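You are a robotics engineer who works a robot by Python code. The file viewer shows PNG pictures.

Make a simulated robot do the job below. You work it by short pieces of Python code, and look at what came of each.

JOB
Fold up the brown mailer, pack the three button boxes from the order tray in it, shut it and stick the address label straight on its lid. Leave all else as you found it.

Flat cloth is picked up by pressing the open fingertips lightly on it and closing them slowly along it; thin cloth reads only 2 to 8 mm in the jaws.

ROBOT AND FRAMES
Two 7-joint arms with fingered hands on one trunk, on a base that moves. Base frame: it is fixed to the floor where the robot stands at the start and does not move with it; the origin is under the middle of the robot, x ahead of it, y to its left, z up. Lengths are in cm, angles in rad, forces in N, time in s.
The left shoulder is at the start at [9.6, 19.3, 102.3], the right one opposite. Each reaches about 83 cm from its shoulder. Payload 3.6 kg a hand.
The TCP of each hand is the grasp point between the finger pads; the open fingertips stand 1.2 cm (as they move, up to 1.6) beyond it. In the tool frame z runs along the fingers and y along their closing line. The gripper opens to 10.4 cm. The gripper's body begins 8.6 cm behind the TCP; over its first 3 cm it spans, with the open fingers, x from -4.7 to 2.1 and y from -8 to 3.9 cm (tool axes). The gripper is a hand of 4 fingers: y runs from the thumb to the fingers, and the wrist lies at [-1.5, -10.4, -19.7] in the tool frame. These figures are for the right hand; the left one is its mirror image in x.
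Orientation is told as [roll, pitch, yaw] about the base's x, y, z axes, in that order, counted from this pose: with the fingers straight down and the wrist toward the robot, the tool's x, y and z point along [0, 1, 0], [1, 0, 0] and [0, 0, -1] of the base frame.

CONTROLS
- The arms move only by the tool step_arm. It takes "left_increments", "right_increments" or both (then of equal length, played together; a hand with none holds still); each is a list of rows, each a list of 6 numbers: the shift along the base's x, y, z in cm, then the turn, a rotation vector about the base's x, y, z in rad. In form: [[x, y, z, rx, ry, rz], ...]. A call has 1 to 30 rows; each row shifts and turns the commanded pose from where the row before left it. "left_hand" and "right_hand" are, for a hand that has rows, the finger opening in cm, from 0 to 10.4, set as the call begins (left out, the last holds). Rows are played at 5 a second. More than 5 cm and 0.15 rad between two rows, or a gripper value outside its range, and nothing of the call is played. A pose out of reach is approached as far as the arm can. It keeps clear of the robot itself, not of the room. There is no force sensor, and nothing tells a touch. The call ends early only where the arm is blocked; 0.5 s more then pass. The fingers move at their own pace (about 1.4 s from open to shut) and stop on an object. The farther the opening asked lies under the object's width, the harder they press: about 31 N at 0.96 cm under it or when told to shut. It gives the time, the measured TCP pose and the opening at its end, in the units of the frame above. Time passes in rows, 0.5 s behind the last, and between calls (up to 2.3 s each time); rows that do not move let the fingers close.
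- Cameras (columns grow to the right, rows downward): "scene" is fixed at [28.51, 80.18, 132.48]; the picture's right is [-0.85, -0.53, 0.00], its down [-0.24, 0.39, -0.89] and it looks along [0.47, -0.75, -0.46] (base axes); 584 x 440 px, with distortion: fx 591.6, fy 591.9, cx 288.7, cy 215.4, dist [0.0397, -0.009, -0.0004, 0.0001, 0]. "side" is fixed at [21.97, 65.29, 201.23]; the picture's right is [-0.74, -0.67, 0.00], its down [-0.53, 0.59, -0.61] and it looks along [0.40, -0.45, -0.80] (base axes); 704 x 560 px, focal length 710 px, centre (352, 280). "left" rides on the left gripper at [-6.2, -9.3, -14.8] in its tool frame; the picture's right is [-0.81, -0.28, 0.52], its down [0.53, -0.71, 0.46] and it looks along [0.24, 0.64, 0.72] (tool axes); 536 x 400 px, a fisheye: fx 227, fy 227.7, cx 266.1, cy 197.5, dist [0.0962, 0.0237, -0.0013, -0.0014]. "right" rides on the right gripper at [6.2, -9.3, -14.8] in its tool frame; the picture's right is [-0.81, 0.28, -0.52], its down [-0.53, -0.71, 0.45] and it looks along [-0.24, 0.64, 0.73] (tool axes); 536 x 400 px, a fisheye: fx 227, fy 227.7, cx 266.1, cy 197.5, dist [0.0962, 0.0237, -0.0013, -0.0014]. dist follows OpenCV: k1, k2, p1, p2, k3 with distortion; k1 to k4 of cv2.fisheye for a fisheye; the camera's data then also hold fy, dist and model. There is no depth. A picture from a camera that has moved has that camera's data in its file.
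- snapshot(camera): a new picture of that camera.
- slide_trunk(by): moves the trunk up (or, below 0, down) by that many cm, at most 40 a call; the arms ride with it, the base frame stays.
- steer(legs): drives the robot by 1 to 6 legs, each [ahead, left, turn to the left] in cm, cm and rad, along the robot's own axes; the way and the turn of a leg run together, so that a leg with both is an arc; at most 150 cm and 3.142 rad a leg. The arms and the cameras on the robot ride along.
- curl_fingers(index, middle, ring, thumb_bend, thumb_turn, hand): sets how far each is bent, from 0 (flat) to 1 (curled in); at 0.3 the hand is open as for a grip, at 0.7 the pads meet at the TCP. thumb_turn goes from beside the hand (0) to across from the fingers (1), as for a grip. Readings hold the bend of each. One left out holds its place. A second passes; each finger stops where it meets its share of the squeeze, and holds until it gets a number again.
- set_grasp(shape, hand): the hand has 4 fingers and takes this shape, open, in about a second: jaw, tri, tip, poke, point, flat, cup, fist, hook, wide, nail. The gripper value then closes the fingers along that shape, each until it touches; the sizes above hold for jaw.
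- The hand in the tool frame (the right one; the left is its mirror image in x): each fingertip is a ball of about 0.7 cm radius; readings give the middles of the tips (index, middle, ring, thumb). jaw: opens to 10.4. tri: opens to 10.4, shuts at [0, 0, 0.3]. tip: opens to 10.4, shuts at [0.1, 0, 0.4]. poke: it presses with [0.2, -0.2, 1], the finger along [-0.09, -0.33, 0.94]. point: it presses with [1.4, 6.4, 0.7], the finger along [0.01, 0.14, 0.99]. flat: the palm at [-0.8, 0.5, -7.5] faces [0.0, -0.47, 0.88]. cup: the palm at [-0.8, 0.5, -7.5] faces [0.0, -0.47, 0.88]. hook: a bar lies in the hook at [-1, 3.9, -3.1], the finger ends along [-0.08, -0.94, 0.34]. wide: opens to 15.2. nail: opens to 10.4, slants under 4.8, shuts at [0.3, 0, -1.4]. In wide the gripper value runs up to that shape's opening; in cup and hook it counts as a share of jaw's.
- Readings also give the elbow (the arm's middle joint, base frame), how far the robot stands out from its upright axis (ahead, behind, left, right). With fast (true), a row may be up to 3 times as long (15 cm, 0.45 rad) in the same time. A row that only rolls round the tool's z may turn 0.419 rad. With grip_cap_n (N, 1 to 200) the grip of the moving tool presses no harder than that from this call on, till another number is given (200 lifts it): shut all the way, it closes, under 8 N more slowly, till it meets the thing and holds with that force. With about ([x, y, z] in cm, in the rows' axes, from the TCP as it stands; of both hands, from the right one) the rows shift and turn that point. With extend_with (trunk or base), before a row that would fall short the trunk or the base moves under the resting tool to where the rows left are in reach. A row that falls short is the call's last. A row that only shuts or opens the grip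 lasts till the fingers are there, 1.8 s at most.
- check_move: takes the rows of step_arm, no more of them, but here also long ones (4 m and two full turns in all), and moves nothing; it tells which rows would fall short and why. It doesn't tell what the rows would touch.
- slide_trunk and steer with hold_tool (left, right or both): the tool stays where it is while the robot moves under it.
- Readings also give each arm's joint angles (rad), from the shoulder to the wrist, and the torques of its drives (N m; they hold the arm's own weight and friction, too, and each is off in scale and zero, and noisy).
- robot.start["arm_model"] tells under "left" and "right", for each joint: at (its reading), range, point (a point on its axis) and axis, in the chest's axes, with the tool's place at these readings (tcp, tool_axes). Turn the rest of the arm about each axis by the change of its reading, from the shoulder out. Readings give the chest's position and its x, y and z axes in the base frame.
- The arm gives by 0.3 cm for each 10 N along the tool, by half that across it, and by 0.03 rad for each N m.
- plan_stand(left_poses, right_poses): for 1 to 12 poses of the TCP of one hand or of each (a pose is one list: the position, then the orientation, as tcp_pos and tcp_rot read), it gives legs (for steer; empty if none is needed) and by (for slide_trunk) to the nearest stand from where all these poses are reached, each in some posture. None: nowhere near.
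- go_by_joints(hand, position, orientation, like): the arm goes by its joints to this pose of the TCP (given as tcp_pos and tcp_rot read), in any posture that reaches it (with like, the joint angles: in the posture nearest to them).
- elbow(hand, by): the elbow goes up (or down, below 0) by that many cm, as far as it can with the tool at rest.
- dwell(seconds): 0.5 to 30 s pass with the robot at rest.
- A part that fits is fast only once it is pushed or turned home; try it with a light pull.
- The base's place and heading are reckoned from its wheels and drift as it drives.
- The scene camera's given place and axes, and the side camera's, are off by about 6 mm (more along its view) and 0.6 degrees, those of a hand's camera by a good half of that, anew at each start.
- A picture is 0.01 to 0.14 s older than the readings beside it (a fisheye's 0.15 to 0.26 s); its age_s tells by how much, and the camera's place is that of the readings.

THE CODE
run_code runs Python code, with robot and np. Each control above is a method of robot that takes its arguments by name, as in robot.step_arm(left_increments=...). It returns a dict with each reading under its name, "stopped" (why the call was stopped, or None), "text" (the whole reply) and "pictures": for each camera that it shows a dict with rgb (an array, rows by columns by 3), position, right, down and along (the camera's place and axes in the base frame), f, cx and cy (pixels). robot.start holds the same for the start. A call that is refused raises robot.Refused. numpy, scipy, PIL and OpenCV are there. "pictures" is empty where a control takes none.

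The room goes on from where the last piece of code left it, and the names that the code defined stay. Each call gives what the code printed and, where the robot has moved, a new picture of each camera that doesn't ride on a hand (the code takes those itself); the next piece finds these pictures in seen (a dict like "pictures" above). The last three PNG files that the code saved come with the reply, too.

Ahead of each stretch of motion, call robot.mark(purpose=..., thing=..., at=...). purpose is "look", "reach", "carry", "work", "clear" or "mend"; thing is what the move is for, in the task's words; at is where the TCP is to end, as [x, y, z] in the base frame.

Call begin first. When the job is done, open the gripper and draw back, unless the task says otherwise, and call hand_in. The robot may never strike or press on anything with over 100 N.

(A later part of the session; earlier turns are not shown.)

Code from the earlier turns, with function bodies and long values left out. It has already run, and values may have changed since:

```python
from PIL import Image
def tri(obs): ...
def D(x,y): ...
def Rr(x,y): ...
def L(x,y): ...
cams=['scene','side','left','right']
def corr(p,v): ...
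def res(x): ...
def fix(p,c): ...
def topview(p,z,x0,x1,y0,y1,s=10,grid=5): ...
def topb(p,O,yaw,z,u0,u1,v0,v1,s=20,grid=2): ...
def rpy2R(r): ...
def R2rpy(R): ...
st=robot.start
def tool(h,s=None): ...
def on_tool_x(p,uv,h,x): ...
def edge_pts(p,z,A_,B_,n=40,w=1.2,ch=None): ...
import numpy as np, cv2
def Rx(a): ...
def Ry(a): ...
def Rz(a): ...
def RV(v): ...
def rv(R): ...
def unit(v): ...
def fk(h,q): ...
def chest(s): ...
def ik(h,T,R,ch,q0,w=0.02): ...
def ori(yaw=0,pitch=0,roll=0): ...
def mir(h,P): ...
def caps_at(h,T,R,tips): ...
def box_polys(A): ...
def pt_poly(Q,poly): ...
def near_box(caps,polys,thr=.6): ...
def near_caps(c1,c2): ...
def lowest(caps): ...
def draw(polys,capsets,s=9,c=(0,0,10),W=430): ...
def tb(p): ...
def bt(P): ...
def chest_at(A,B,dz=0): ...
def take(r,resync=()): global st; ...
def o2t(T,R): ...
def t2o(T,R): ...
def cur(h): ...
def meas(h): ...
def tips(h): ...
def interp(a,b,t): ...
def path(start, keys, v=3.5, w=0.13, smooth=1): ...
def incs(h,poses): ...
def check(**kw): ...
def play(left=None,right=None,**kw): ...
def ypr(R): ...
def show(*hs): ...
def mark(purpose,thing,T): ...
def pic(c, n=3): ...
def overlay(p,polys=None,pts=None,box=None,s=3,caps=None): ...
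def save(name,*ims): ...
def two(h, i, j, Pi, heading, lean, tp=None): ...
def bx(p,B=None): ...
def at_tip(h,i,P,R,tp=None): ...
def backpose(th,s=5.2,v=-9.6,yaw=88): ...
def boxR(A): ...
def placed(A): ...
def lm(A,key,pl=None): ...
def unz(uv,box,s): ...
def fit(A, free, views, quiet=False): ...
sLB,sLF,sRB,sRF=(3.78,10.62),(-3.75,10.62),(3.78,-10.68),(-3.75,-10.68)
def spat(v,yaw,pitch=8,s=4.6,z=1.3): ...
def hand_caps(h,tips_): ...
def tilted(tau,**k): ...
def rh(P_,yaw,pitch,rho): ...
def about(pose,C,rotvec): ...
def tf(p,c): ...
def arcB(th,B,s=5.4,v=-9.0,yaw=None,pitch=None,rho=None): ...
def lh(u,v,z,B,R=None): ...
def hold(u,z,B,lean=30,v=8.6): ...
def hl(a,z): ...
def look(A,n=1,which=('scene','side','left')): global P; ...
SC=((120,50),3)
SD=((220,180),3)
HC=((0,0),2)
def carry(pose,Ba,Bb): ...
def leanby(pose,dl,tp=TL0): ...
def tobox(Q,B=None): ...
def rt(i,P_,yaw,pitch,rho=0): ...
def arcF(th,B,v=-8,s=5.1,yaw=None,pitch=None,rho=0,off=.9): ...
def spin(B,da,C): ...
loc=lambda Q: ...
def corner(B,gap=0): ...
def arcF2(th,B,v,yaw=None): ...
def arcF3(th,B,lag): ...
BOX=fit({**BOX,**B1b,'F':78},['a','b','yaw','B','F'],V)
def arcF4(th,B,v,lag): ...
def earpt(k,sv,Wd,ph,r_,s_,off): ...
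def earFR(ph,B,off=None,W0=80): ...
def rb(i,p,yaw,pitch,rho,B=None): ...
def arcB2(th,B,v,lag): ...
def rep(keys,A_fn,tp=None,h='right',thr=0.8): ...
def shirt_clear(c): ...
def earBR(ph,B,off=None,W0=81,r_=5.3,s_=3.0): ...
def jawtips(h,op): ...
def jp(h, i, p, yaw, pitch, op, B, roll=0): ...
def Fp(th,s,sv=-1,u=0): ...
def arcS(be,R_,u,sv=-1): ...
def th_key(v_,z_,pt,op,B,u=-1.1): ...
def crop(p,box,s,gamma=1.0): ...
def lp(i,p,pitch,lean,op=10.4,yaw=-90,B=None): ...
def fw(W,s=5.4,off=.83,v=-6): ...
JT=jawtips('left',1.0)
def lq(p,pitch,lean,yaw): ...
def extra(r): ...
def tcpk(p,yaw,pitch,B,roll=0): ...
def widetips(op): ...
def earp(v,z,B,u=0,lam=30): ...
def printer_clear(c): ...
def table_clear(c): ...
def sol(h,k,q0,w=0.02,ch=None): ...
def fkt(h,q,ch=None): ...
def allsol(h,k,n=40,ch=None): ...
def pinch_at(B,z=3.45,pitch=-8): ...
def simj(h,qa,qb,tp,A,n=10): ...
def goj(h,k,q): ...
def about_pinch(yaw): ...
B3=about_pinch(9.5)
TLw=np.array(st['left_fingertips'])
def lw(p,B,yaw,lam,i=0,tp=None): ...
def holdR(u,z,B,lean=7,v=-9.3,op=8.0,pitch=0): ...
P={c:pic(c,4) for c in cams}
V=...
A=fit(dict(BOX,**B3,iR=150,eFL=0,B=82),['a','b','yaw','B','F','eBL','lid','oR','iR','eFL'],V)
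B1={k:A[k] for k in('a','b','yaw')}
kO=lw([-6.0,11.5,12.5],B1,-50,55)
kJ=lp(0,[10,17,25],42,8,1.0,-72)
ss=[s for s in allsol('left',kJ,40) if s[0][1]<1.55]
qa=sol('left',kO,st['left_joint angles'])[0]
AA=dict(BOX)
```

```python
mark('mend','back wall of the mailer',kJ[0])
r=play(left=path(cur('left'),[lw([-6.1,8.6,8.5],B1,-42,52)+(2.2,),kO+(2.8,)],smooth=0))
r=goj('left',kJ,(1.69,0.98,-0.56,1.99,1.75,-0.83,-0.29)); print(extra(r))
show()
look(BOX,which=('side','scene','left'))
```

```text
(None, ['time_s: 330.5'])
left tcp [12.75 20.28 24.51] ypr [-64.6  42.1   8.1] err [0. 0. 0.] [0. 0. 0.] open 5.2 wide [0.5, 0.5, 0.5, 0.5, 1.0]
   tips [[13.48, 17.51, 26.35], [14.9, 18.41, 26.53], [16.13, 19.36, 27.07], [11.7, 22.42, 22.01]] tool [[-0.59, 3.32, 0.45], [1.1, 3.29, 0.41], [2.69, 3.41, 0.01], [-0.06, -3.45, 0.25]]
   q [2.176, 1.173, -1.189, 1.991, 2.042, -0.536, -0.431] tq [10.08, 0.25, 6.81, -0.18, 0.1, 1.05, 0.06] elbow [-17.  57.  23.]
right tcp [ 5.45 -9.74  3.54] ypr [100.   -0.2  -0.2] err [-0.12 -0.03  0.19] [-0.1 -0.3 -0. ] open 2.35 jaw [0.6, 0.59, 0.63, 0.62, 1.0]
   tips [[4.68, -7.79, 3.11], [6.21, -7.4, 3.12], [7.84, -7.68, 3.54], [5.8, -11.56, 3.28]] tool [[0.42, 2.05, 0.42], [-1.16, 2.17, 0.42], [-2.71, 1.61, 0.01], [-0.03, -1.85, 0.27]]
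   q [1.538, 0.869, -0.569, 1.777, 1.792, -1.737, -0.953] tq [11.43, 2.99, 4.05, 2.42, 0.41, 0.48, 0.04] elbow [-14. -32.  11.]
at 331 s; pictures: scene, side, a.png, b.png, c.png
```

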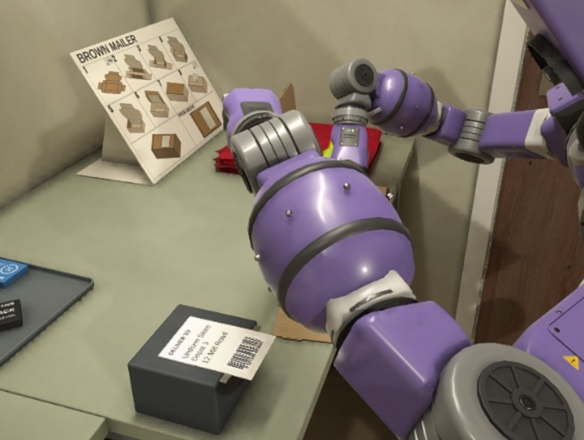

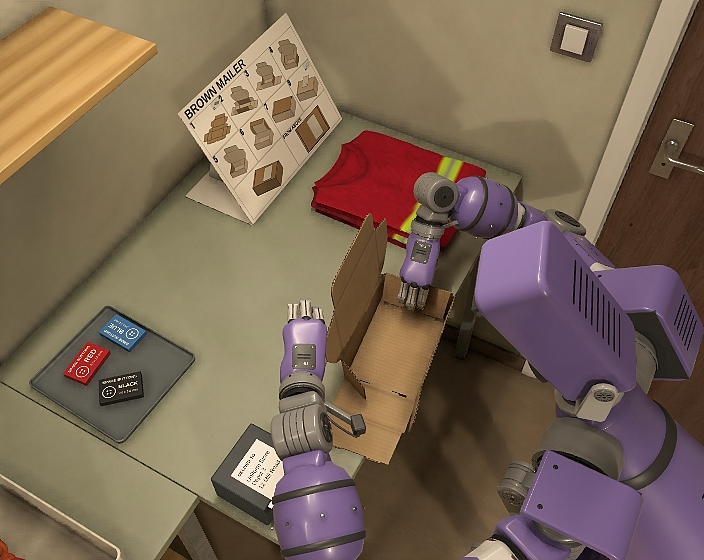

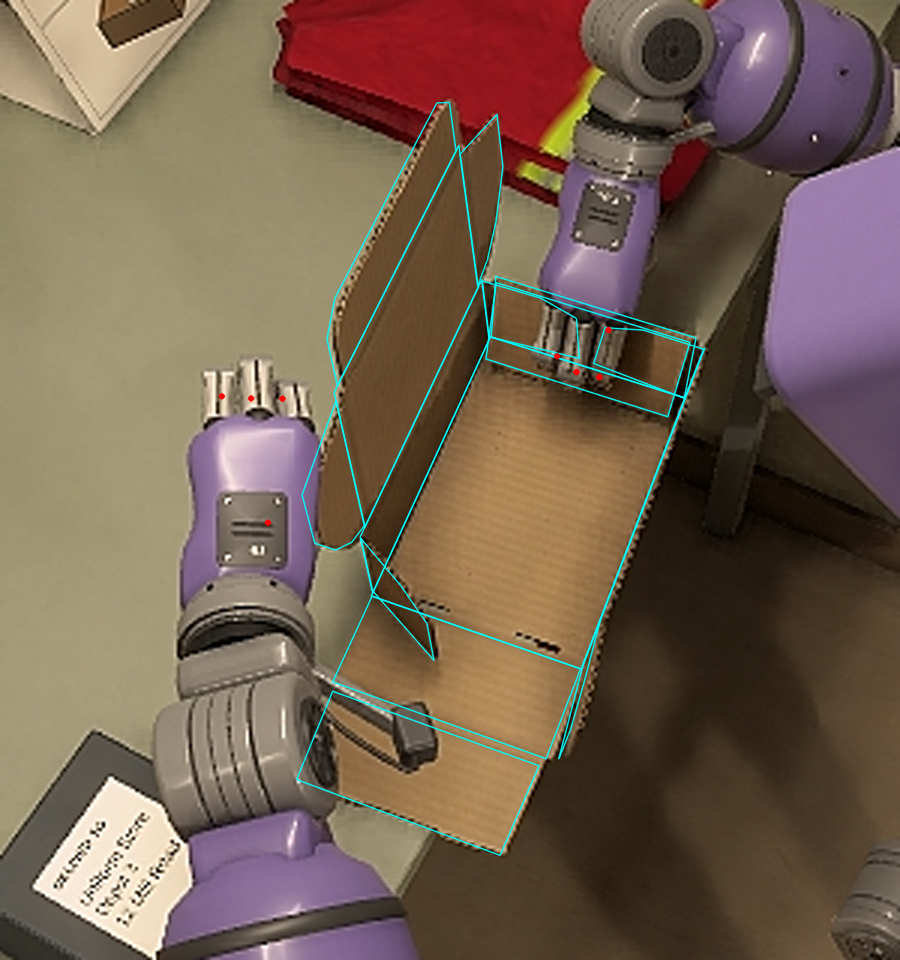

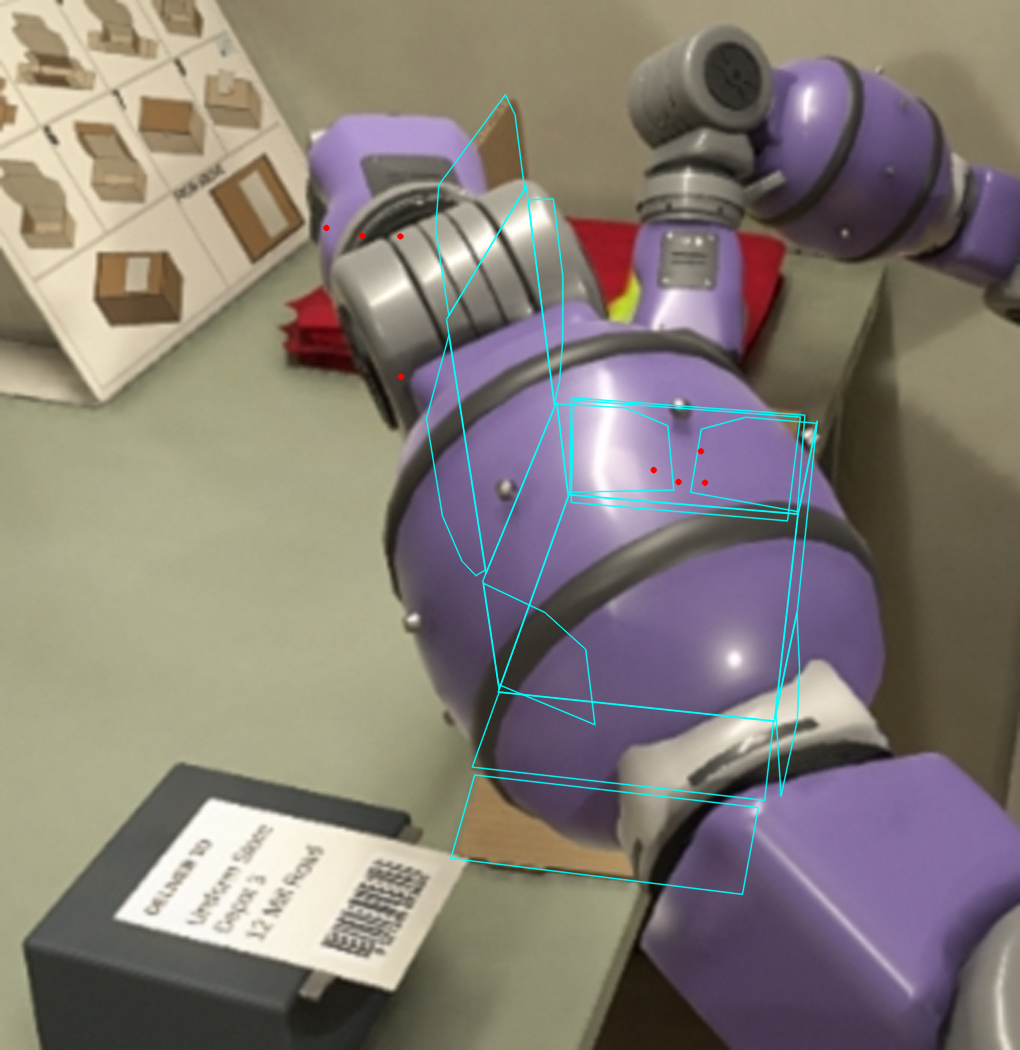

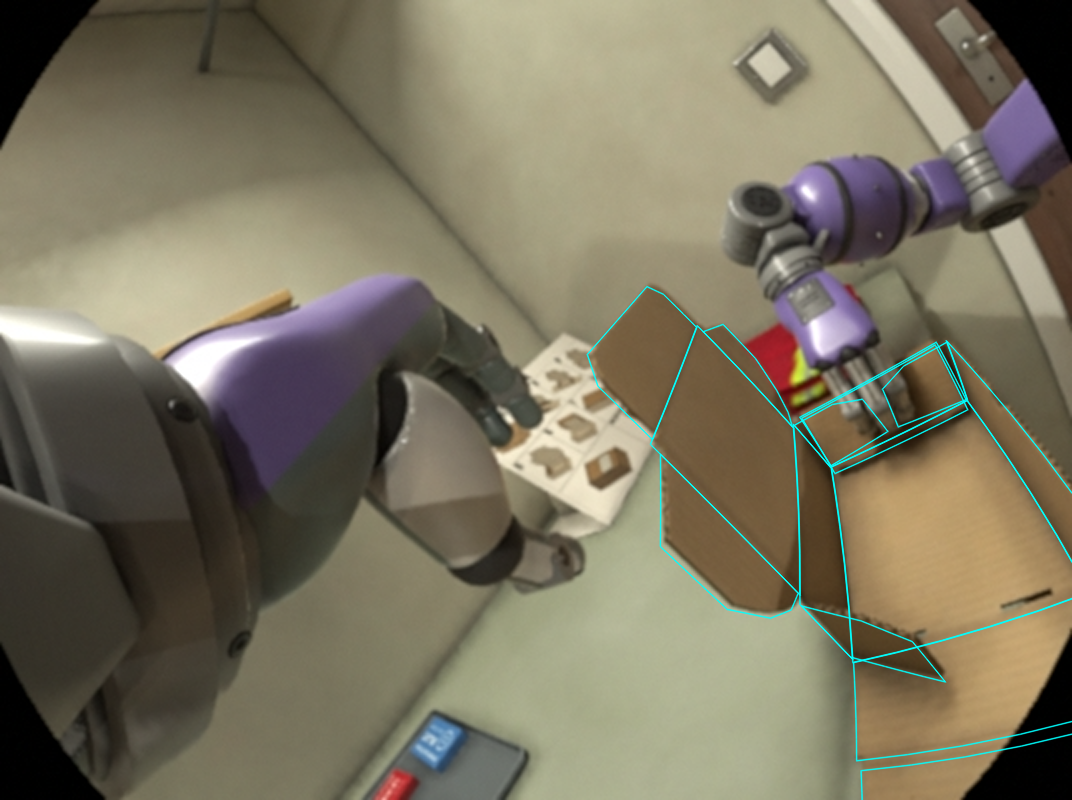

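```python
pt,yw,ln=45,-72,8
tk=[lq([13.5,12.5,24.3],pt,ln,yw)+(2.2,),lq([13.8,6.0,23.4],pt,ln,yw)+(2.2,),lq([11.5,5.5,23.4],pt,ln,yw)+(1.4,),lq([7.6,5.5,23.6],pt,ln,yw)+(0.9,)]
pL=path(cur('left'),tk,smooth=0)
for k in pL[::2]:
    c=caps_at('left',k[0],k[1],JT); print(near_box(c,placed(BOX),1.5),end=' ')
kr=tcpk([-1.05,-10.85,2.9],90.5,-2,B1)
pR=path(cur('right'),[kr],v=0.25,smooth=0); pR=pR+[kr]*(len(pL)-len(pR)); print(len(pL)); check(left=pL)
mark('mend','back wall of the mailer',tk[-1][0])
r=play(left=pL,right=pR,left_hand=1.0)
kr=tcpk([-1.05,-10.85,2.3],90.5,-5,B1)
mark('work','right inner wall of the mailer',kr[0])
r=play(right=[cur('right')]*3+path(cur('right'),[kr],v=0.3,smooth=0),right_hand=0.0,grip_cap_n=20)
show(); print(extra(r))
look(dict(BOX,B=90,lid=2,oR=90,iR=180),which=('side','right','left'))
```

```text
{} {} {} {('index1', 'tuck'): 0.8, ('index2', 'tuck'): 0.8, ('thumb1', 'tuck'): 1.3, ('thumb2', 'tuck'): 0.5} {('index1', 'tuck'): 0.2, ('index2', 'tuck'): -0.7, ('middle1', 'tuck'): 1.3, ('middle2', 'tuck'): 0.9, ('thumb2', 'lid'): 0.9, ('thumb2', 'tuck'): -0.8} {('index2', 'tuck'): 0.1, ('middle1', 'tuck'): 0.8, ('middle2', 'tuck'): -0.6, ('ring2', 'tuck'): 0.8, ('thumb2', 'lid'): 0.7, ('thumb2', 'tuck'): -0.1} {('middle2', 'tuck'): 0.1, ('ring1', 'tuck'): 1.2, ('ring2', 'tuck'): -0.7, ('thumb2', 'tuck'): 1.4} 13
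left every row is in reach
left fingertips at the last pose, as now bent (base frame): [[72.4, 8.6, 105.3], [73.6, 9.8, 105.4], [74.6, 11.0, 105.9], [69.9, 12.8, 100.7]]
left tcp [12.27  8.76 23.02] ypr [-65.3  44.9   8. ] err [ 0.29  0.09 -0.05] [ 0.1  0.  -0.5] open 0.91 wide [0.66, 0.66, 0.66, 0.66, 1.0]
   tips [[12.26, 7.35, 23.36], [13.74, 8.25, 23.65], [15.04, 9.26, 24.19], [11.98, 9.43, 21.87]] tool [[-0.68, 1.14, 0.57], [1.07, 1.2, 0.47], [2.75, 1.32, 0.05], [-0.03, -1.33, 0.3]]
   q [2.327, 0.934, -1.445, 2.089, 1.267, -0.326, 0.37] tq [11.38, 0.22, 6.93, -0.04, 0.01, 1.02, 0.0] elbow [-11.  53.  25.]
right tcp [  5.38 -10.     2.89] ypr [98.  -5.2 -0.4] err [-0.08 -0.07  0.59] [-0.2 -0.4  0.4] open 1.49 jaw [0.67, 0.66, 0.66, 0.67, 1.0]
   tips [[4.65, -8.78, 2.54], [6.23, -8.42, 2.6], [7.9, -8.26, 2.84], [5.45, -10.67, 2.86]] tool [[0.55, 1.34, 0.23], [-1.07, 1.47, 0.17], [-2.74, 1.37, -0.05], [0.02, -0.67, 0.09]]
   q [1.548, 0.874, -0.6, 1.826, 1.719, -1.737, -0.897] tq [10.36, 3.33, 3.37, 2.8, -0.02, 0.2, 0.0] elbow [-14. -32.  11.]
(None, ['time_s: 335.2'])
at 335 s; pictures: scene, side, a.png, b.png, c.png
```

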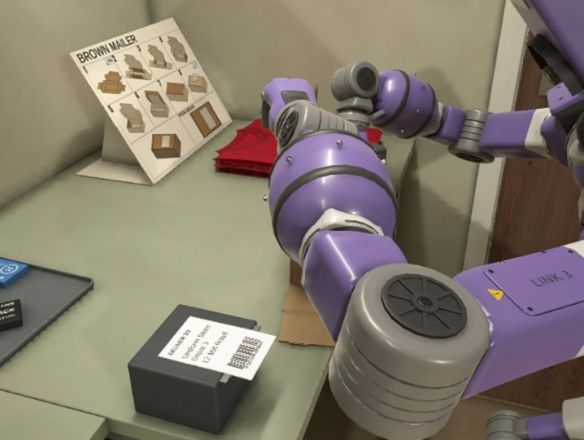

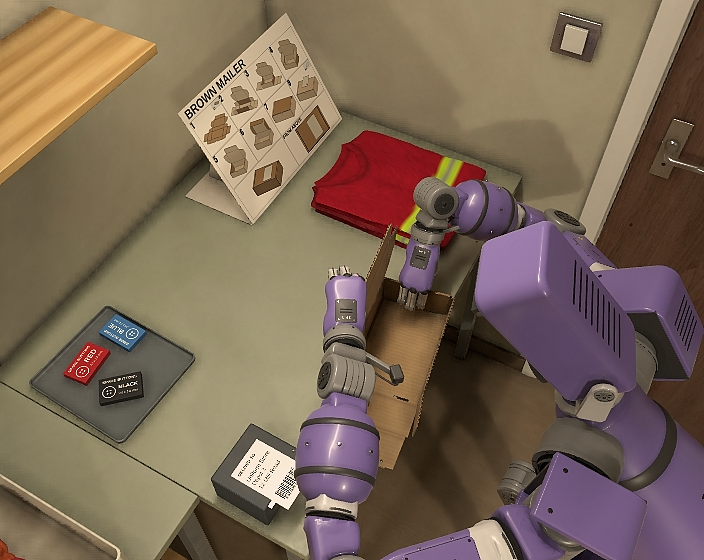

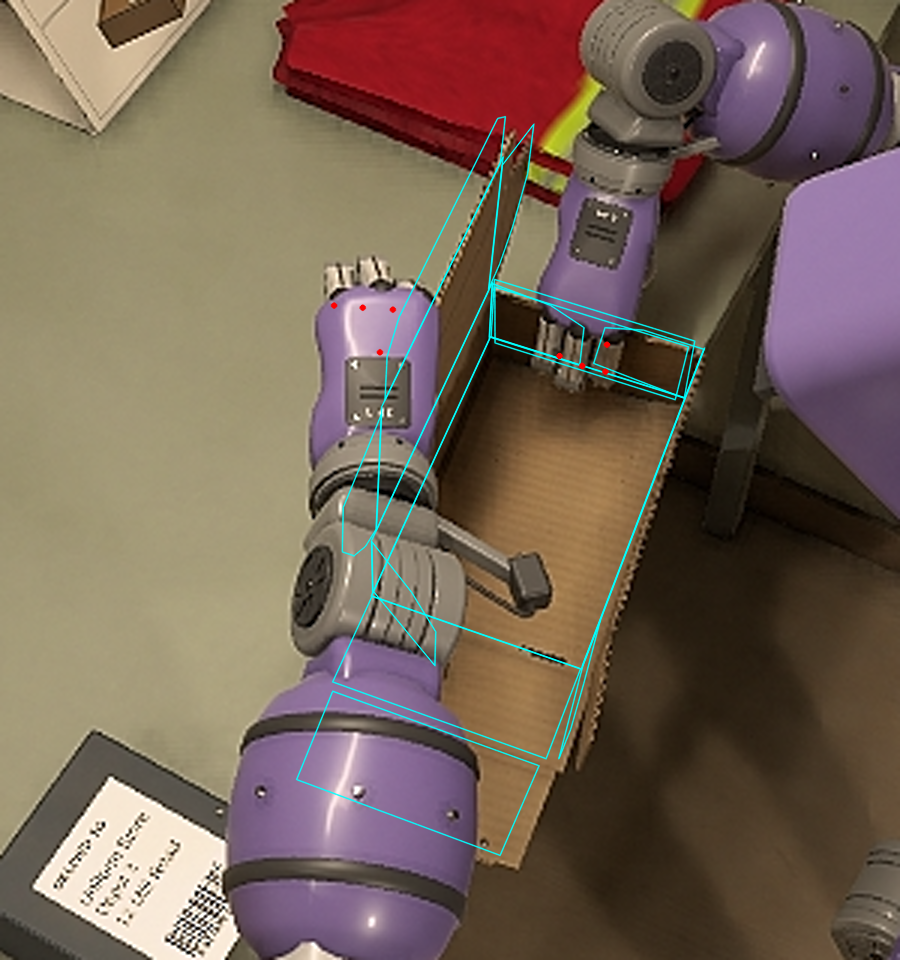

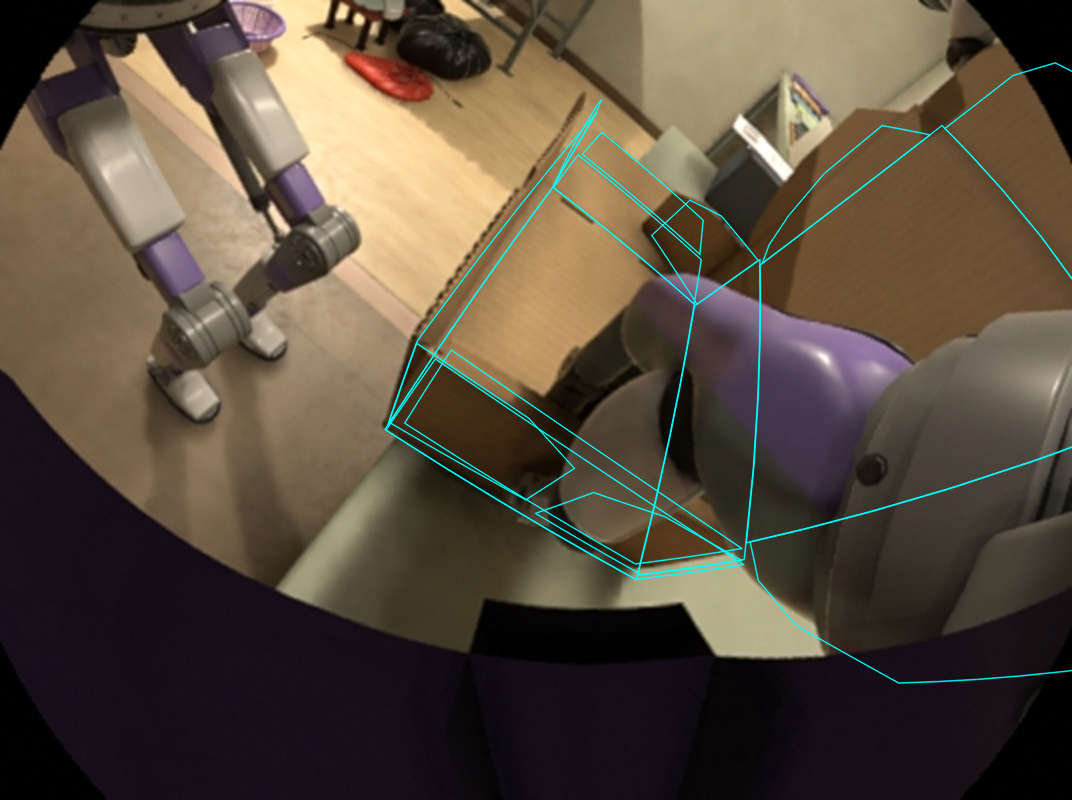

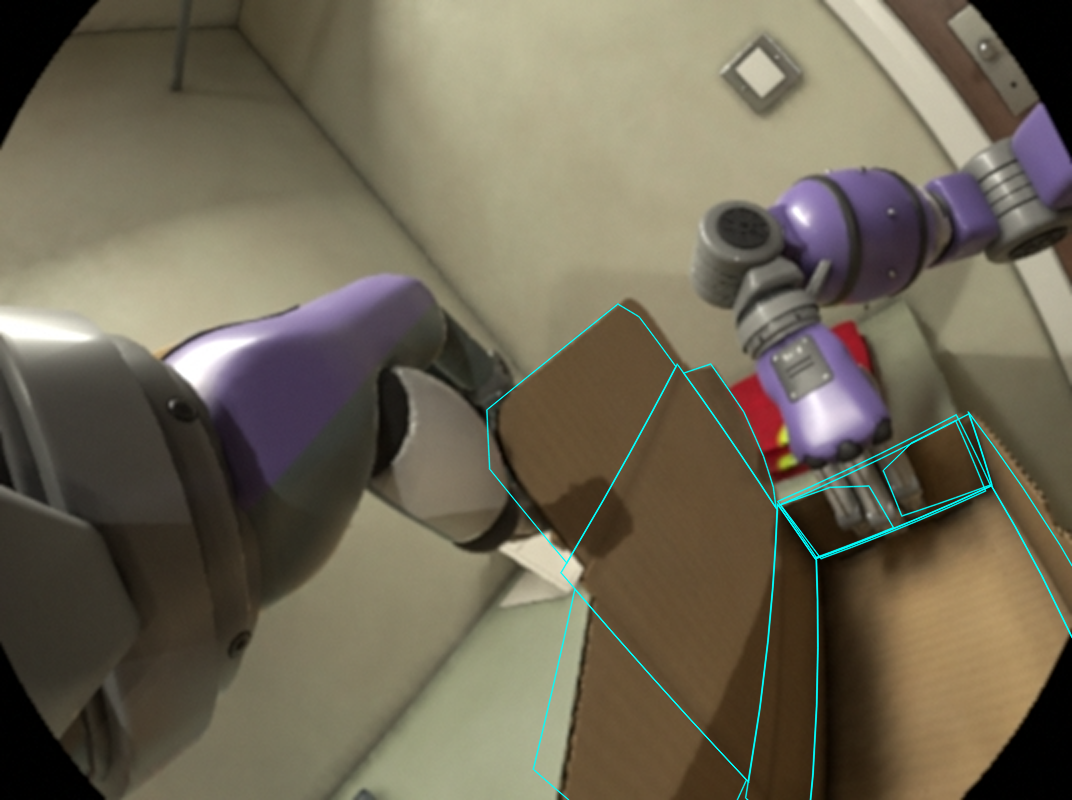

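```python
V=[(P['side'],*SD,[(sLF,(543,656)),(('iL',1),(519,868)),(('F',1),(706,353)),(('B',1),(497,288))]),
   (P['right'],*HC,[(('base',0),(388,428)),(('base',1),(640,575)),(sLF,(577,209)),(('F',1),(414,340))])]
A=fit(dict(BOX,B=91,lid=2,oR=90,iR=180),['a','b','yaw','F'],V); BOX.update(A); B1={k:A[k] for k in('a','b','yaw')}
print(np.round(tobox(tips('right')),2))
def lr(p,pitch,lean,yaw): return lp(2,p,pitch,lean,1.0,yaw)
go=[lq([9.8,6,25],45,8,-72)+(1.3,),lq([9,6.5,29],42,8,-74)+(2.5,),lq([3,6,29],38,7,-76)+(3.5,),lq([-5,1,20],32,6,-80)+(4,),lr([-9.6,-6,10],27,5,-84)+(4,),lr([-9.8,-7.3,5.6],25,5,-85)+(2.2,)]
push=[lr(fw(84,5.3,v=-7.3),25,5,-85)+(0.7,),lr(fw(91,5.3,off=.35,v=-7.3),25,5,-85)+(0.35,)]
pL=path(cur('left'),go+push,smooth=0)
cr=caps_at('right',*meas('right'),st['right_fingertips'])
for k in pL:
    c=caps_at('left',k[0],k[1],JT); print(np.round(tobox(k[0]+(k[1]@JT.T).T)[[0,2,3]],1).tolist(),near_caps(c,cr)[0],near_box(c,placed(BOX),0.8))
print(len(pL)); check(left=pL)
```

```text
{'a': 4.64, 'b': 1.31, 'yaw': 9.2, 'F': 82.83} res cm [0.3 0.2 0.2 0.4 0.2 0.5 0.2 0.2]
[[ -1.6   -9.96   2.54]
 [  0.02  -9.86   2.6 ]
 [  1.68  -9.97   2.84]
 [ -1.12 -11.96   2.86]]
[[9.0, 5.4, 24.3], [12.0, 6.9, 25.0], [9.0, 7.4, 22.7]] 17.8 {('thumb2', 'tuck'): 0.7}
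[[9.8, 6.0, 25.0], [12.8, 7.5, 25.7], [9.8, 8.0, 23.4]] 19.0 {}
[[9.4, 6.2, 27.0], [12.4, 7.7, 27.7], [9.4, 8.3, 25.4]] 20.3 {}
[[9.0, 6.5, 29.0], [12.0, 7.9, 29.7], [9.0, 8.6, 27.5]] 21.8 {}
[[6.0, 6.2, 29.0], [9.1, 7.6, 29.7], [6.0, 8.4, 27.6]] 20.9 {('thumb2', 'tuck'): 0.3}
[[3.0, 6.0, 29.0], [6.1, 7.2, 29.7], [3.1, 8.2, 27.6]] 20.4 {}
[[1.0, 4.7, 26.7], [4.1, 5.9, 27.4], [1.1, 7.0, 25.4]] 17.9 {}
[[-1.0, 3.5, 24.5], [2.2, 4.5, 25.2], [-0.9, 5.7, 23.2]] 15.3 {}
[[-3.0, 2.2, 22.2], [0.2, 3.2, 22.9], [-2.8, 4.5, 21.0]] 12.9 {}
[[-5.0, 1.0, 20.0], [-1.8, 1.9, 20.7], [-4.8, 3.3, 18.8]] 10.8 {}
[[-7.0, -0.9, 17.3], [-3.7, -0.1, 18.0], [-6.7, 1.4, 16.2]] 8.1 {}
[[-8.9, -2.8, 14.7], [-5.7, -2.1, 15.3], [-8.7, -0.5, 13.6]] 6.0 {}
[[-10.9, -4.7, 12.0], [-7.6, -4.0, 12.7], [-10.6, -2.3, 11.0]] 5.0 {}
[[-12.9, -6.6, 9.4], [-9.6, -6.0, 10.0], [-12.5, -4.2, 8.4]] 5.8 {}
[[-13.0, -7.0, 7.9], [-9.7, -6.4, 8.5], [-12.6, -4.6, 6.9]] 5.7 {}
[[-13.0, -7.4, 6.4], [-9.7, -6.9, 7.1], [-12.7, -5.0, 5.5]] 5.6 {}
[[-13.1, -7.8, 5.0], [-9.8, -7.3, 5.6], [-12.7, -5.4, 4.1]] 5.8 {}
[[-12.5, -7.8, 4.8], [-9.2, -7.3, 5.5], [-12.1, -5.4, 3.9]] 5.2 {('ring2', 'F'): 0.5}
[[-11.8, -7.8, 4.7], [-8.5, -7.3, 5.3], [-11.5, -5.4, 3.8]] 4.6 {('ring2', 'F'): -0.1}
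[[-11.6, -7.8, 4.7], [-8.2, -7.3, 5.3], [-11.2, -5.4, 3.8]] 4.3 {('ring2', 'F'): -0.4}
[[-11.3, -7.8, 4.7], [-8.0, -7.3, 5.4], [-10.9, -5.4, 3.8]] 4.1 {('ring2', 'F'): -0.7}
[[-11.0, -7.8, 4.8], [-7.7, -7.3, 5.4], [-10.6, -5.4, 3.9]] 3.8 {('middle2', 'F'): 0.7, ('ring2', 'F'): -0.6}
[[-10.7, -7.8, 4.8], [-7.4, -7.3, 5.4], [-10.3, -5.4, 3.9]] 3.5 {('middle2', 'F'): 0.4, ('ring2', 'F'): -0.3}
23
left every row is in reach
left fingertips at the last pose, as now bent (base frame): [[58.8, -9.0, 84.9], [60.2, -8.2, 85.1], [61.5, -7.3, 85.6], [58.2, -6.6, 84.1]]
at 335 s; pictures: scene, side
```

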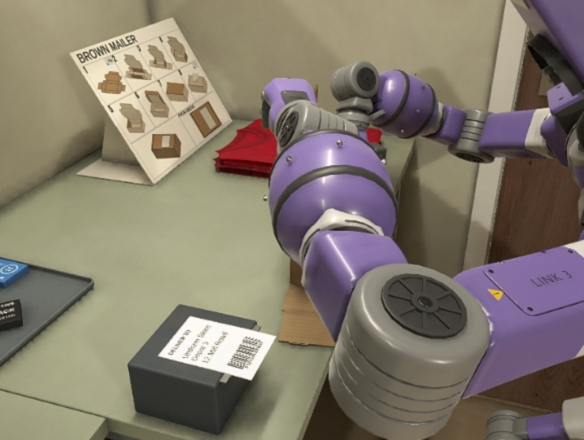

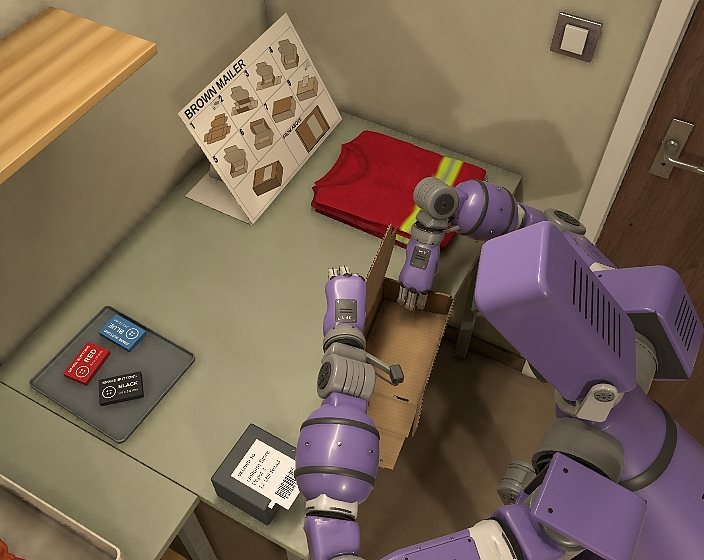

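```python
go[1]=lq([9,6.5,30.2],42,8,-74)+(2.6,); go[2]=lq([3,6,30.2],38,7,-76)+(3.5,)
pL=path(cur('left'),go+push,smooth=0)
T0,R0=cur('right'); kr=(T0+[0,0,-0.7],R0)
pR=[cur('right')]*12+path(cur('right'),[kr],v=0.25,smooth=0); pR=pR+[kr]*(len(pL)-len(pR))
mark('mend','front wall of the mailer',push[-1][0])
r=play(left=pL,right=pR)
show(); print(np.round(tobox(tips('left')),1))
look(dict(BOX,F=90),which=('side','right','left'))
```

```text
left tcp [-4.52 -6.67  4.62] ypr [-76.4  25.    5. ] err [-0.07  0.06 -0.04] [ 0.   0.  -0.6] open 0.9 wide [0.66, 0.66, 0.67, 0.66, 1.0]
   tips [[-4.82, -8.08, 4.54], [-3.15, -7.62, 4.79], [-1.66, -6.91, 5.27], [-4.78, -5.62, 3.79]] tool [[-0.68, 1.14, 0.57], [1.07, 1.2, 0.47], [2.73, 1.1, 0.03], [-0.03, -1.33, 0.3]]
   q [2.142, 0.398, -1.656, 2.286, 0.571, -0.756, 0.969] tq [11.16, 2.3, 6.85, -0.91, -0.89, -0.26, -0.01] elbow [-3. 39. 20.]
right tcp [ 5.63 -9.86  2.6 ] ypr [97.8 -5.  -0.9] err [0.18 0.07 1.  ] [ 0.1 -0.8  0.2] open 1.29 jaw [0.69, 0.69, 0.68, 0.67, 1.0]
   tips [[4.96, -8.86, 2.16], [6.56, -8.53, 2.4], [8.27, -8.2, 2.69], [5.73, -10.58, 2.54]] tool [[0.54, 1.11, 0.34], [-1.1, 1.2, 0.11], [-2.84, 1.27, -0.16], [0.01, -0.72, 0.12]]
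   q [1.539, 0.873, -0.6, 1.82, 1.709, -1.723, -0.904] tq [5.58, 3.17, -0.39, 2.15, -0.05, -0.83, 0.04] elbow [-14. -32.  10.]
[[-10.8  -7.8   4.5]
 [ -9.1  -7.6   4.8]
 [ -7.5  -7.1   5.3]
 [-10.4  -5.3   3.8]]
at 340 s; pictures: scene, side, a.png, b.png, c.png
```

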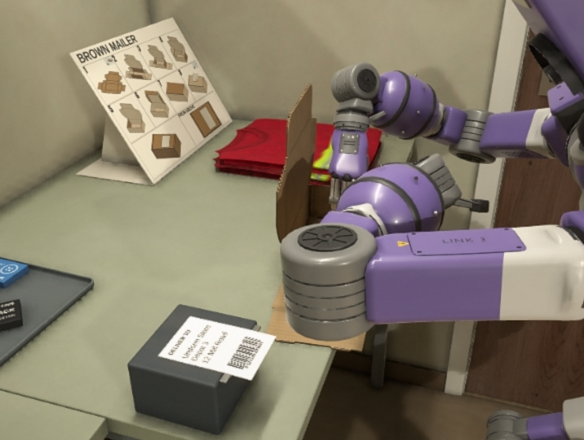

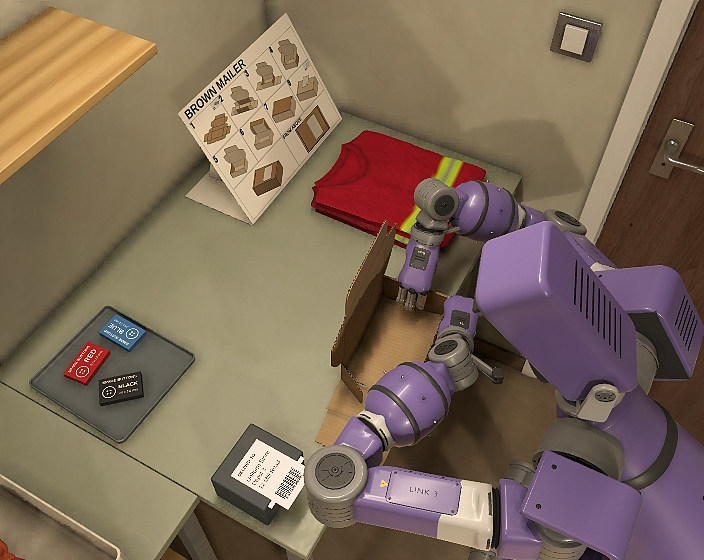

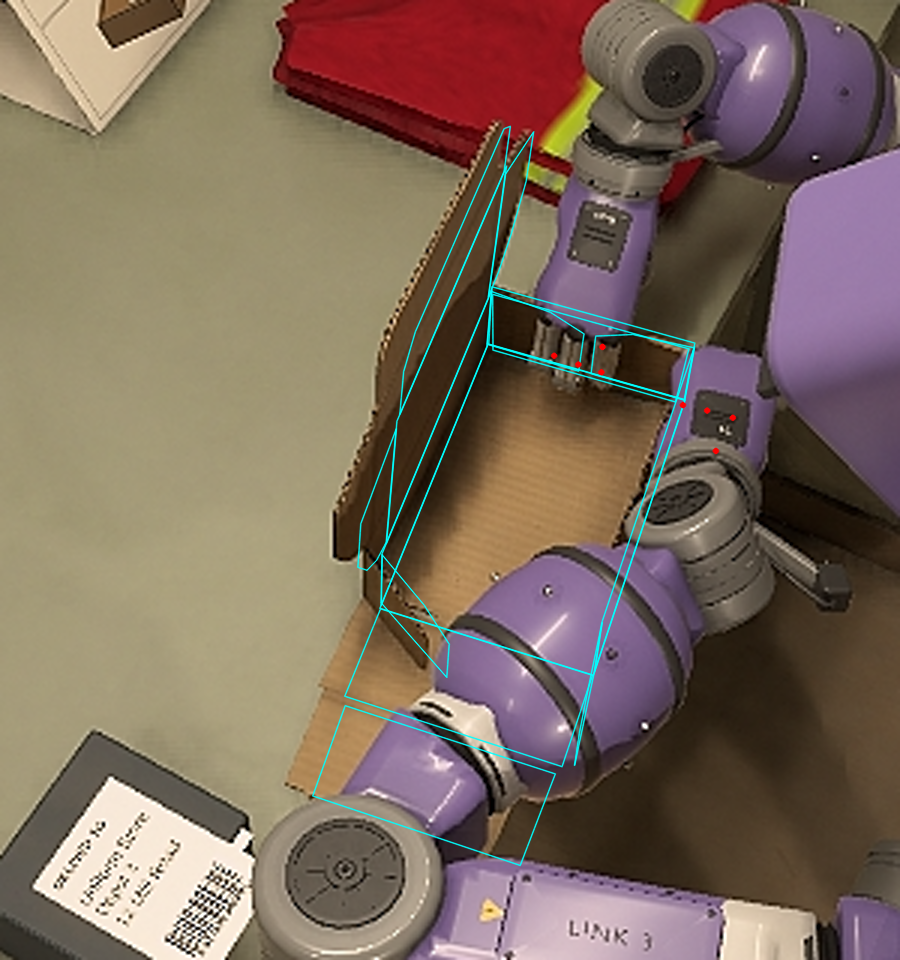

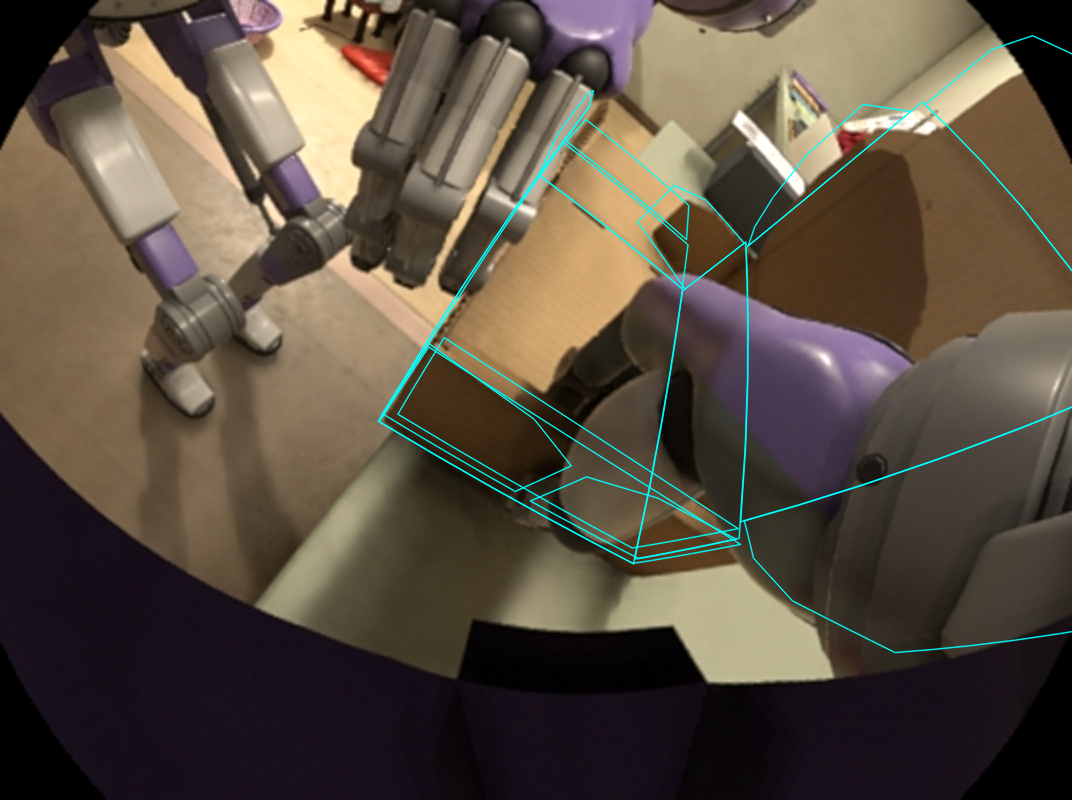

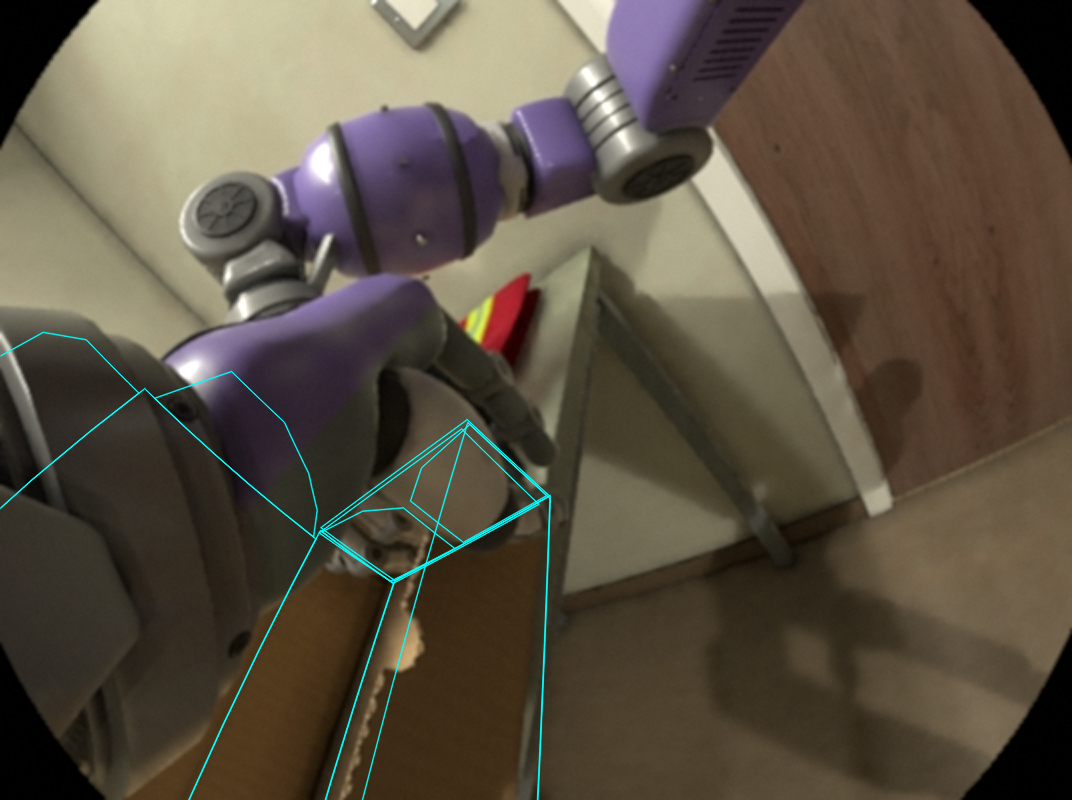

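```python
print(B1); print(BOX); show()
P={c:pic(c,3) for c in ['scene','side','left','right']}
save('a.png',crop(P['scene'],(120,50,460,400),3,0.8))
save('b.png',crop(P['side'],(220,180,520,500),3,0.8))
save('c.png',crop(P['left'],(0,0,536,400),2,0.8),crop(P['right'],(0,0,536,400),2,0.8))
```

```text
{'a': 4.64, 'b': 1.31, 'yaw': 9.2}
{'a': 4.64, 'b': 1.31, 'yaw': 9.2, 'B': 91, 'lid': 2, 'dR': 3, 'eBR': 90, 'F': 82.83, 'eFR': 90, 'oR': 90, 'iR': 180, 'eBL': 57.8, 'dL': -0.37, 'eFL': -5.74}
left tcp [-4.52 -6.67  4.62] ypr [-76.4  25.    5. ] err [-0.07  0.06 -0.04] [ 0.   0.  -0.6] open 0.9 wide [0.66, 0.66, 0.67, 0.66, 1.0]
   tips [[-4.82, -8.08, 4.54], [-3.15, -7.62, 4.79], [-1.66, -6.91, 5.27], [-4.78, -5.62, 3.79]] tool [[-0.68, 1.14, 0.57], [1.07, 1.2, 0.47], [2.73, 1.1, 0.03], [-0.03, -1.33, 0.3]]
   q [2.142, 0.398, -1.656, 2.286, 0.571, -0.756, 0.969] tq [11.16, 2.3, 6.85, -0.91, -0.89, -0.26, -0.01] elbow [-3. 39. 20.]
right tcp [ 5.63 -9.86  2.6 ] ypr [97.8 -5.  -0.9] err [0.18 0.07 1.  ] [ 0.1 -0.8  0.2] open 1.29 jaw [0.69, 0.69, 0.68, 0.67, 1.0]
   tips [[4.96, -8.86, 2.16], [6.56, -8.53, 2.4], [8.27, -8.2, 2.69], [5.73, -10.58, 2.54]] tool [[0.54, 1.11, 0.34], [-1.1, 1.2, 0.11], [-2.84, 1.27, -0.16], [0.01, -0.72, 0.12]]
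   q [1.539, 0.873, -0.6, 1.82, 1.709, -1.723, -0.904] tq [5.58, 3.17, -0.39, 2.15, -0.05, -0.83, 0.04] elbow [-14. -32.  10.]
at 340 s; pictures: a.png, b.png
```

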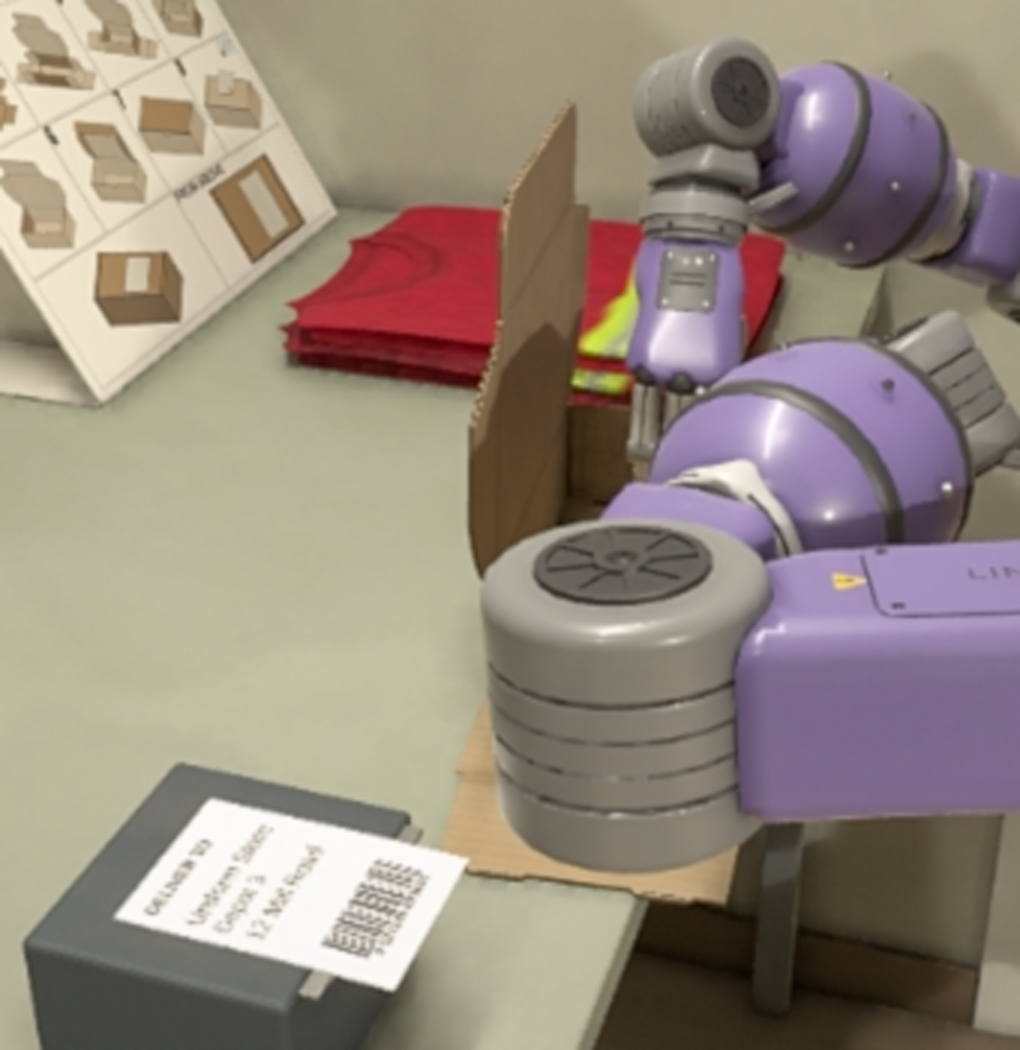

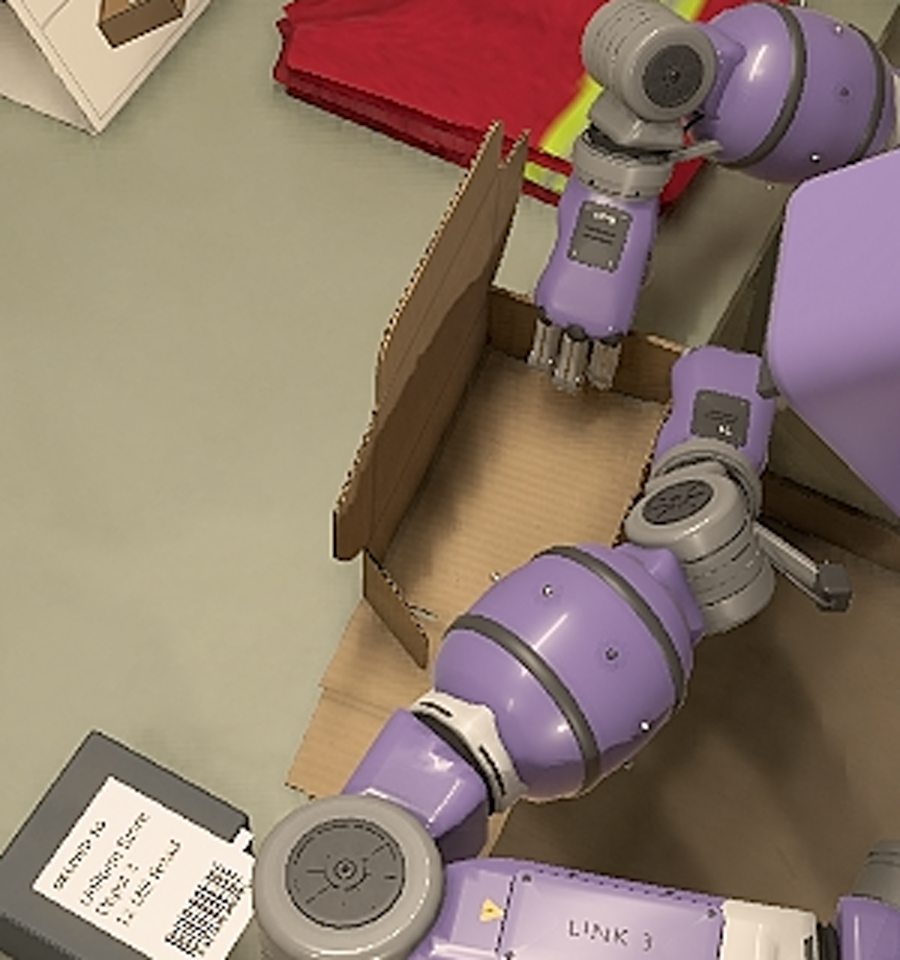

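View /tmp/c.png

```text
The path /tmp/c.png does not exist. Please provide a valid path.
```

```python
import os; print(os.getcwd(), os.listdir('.')[:20])
save('a.png',crop(P['left'],(0,0,536,400),2,0.8))
save('b.png',crop(P['right'],(0,0,536,400),2,0.8))
```

```text
/workdir/runs/start0 ['now.json', '.link', '.new', 'a.png', '.mark', 'c.png', '.shown', 'printed.txt', 'pics', 'b.png']
at 340 s; pictures: a.png, b.png
```

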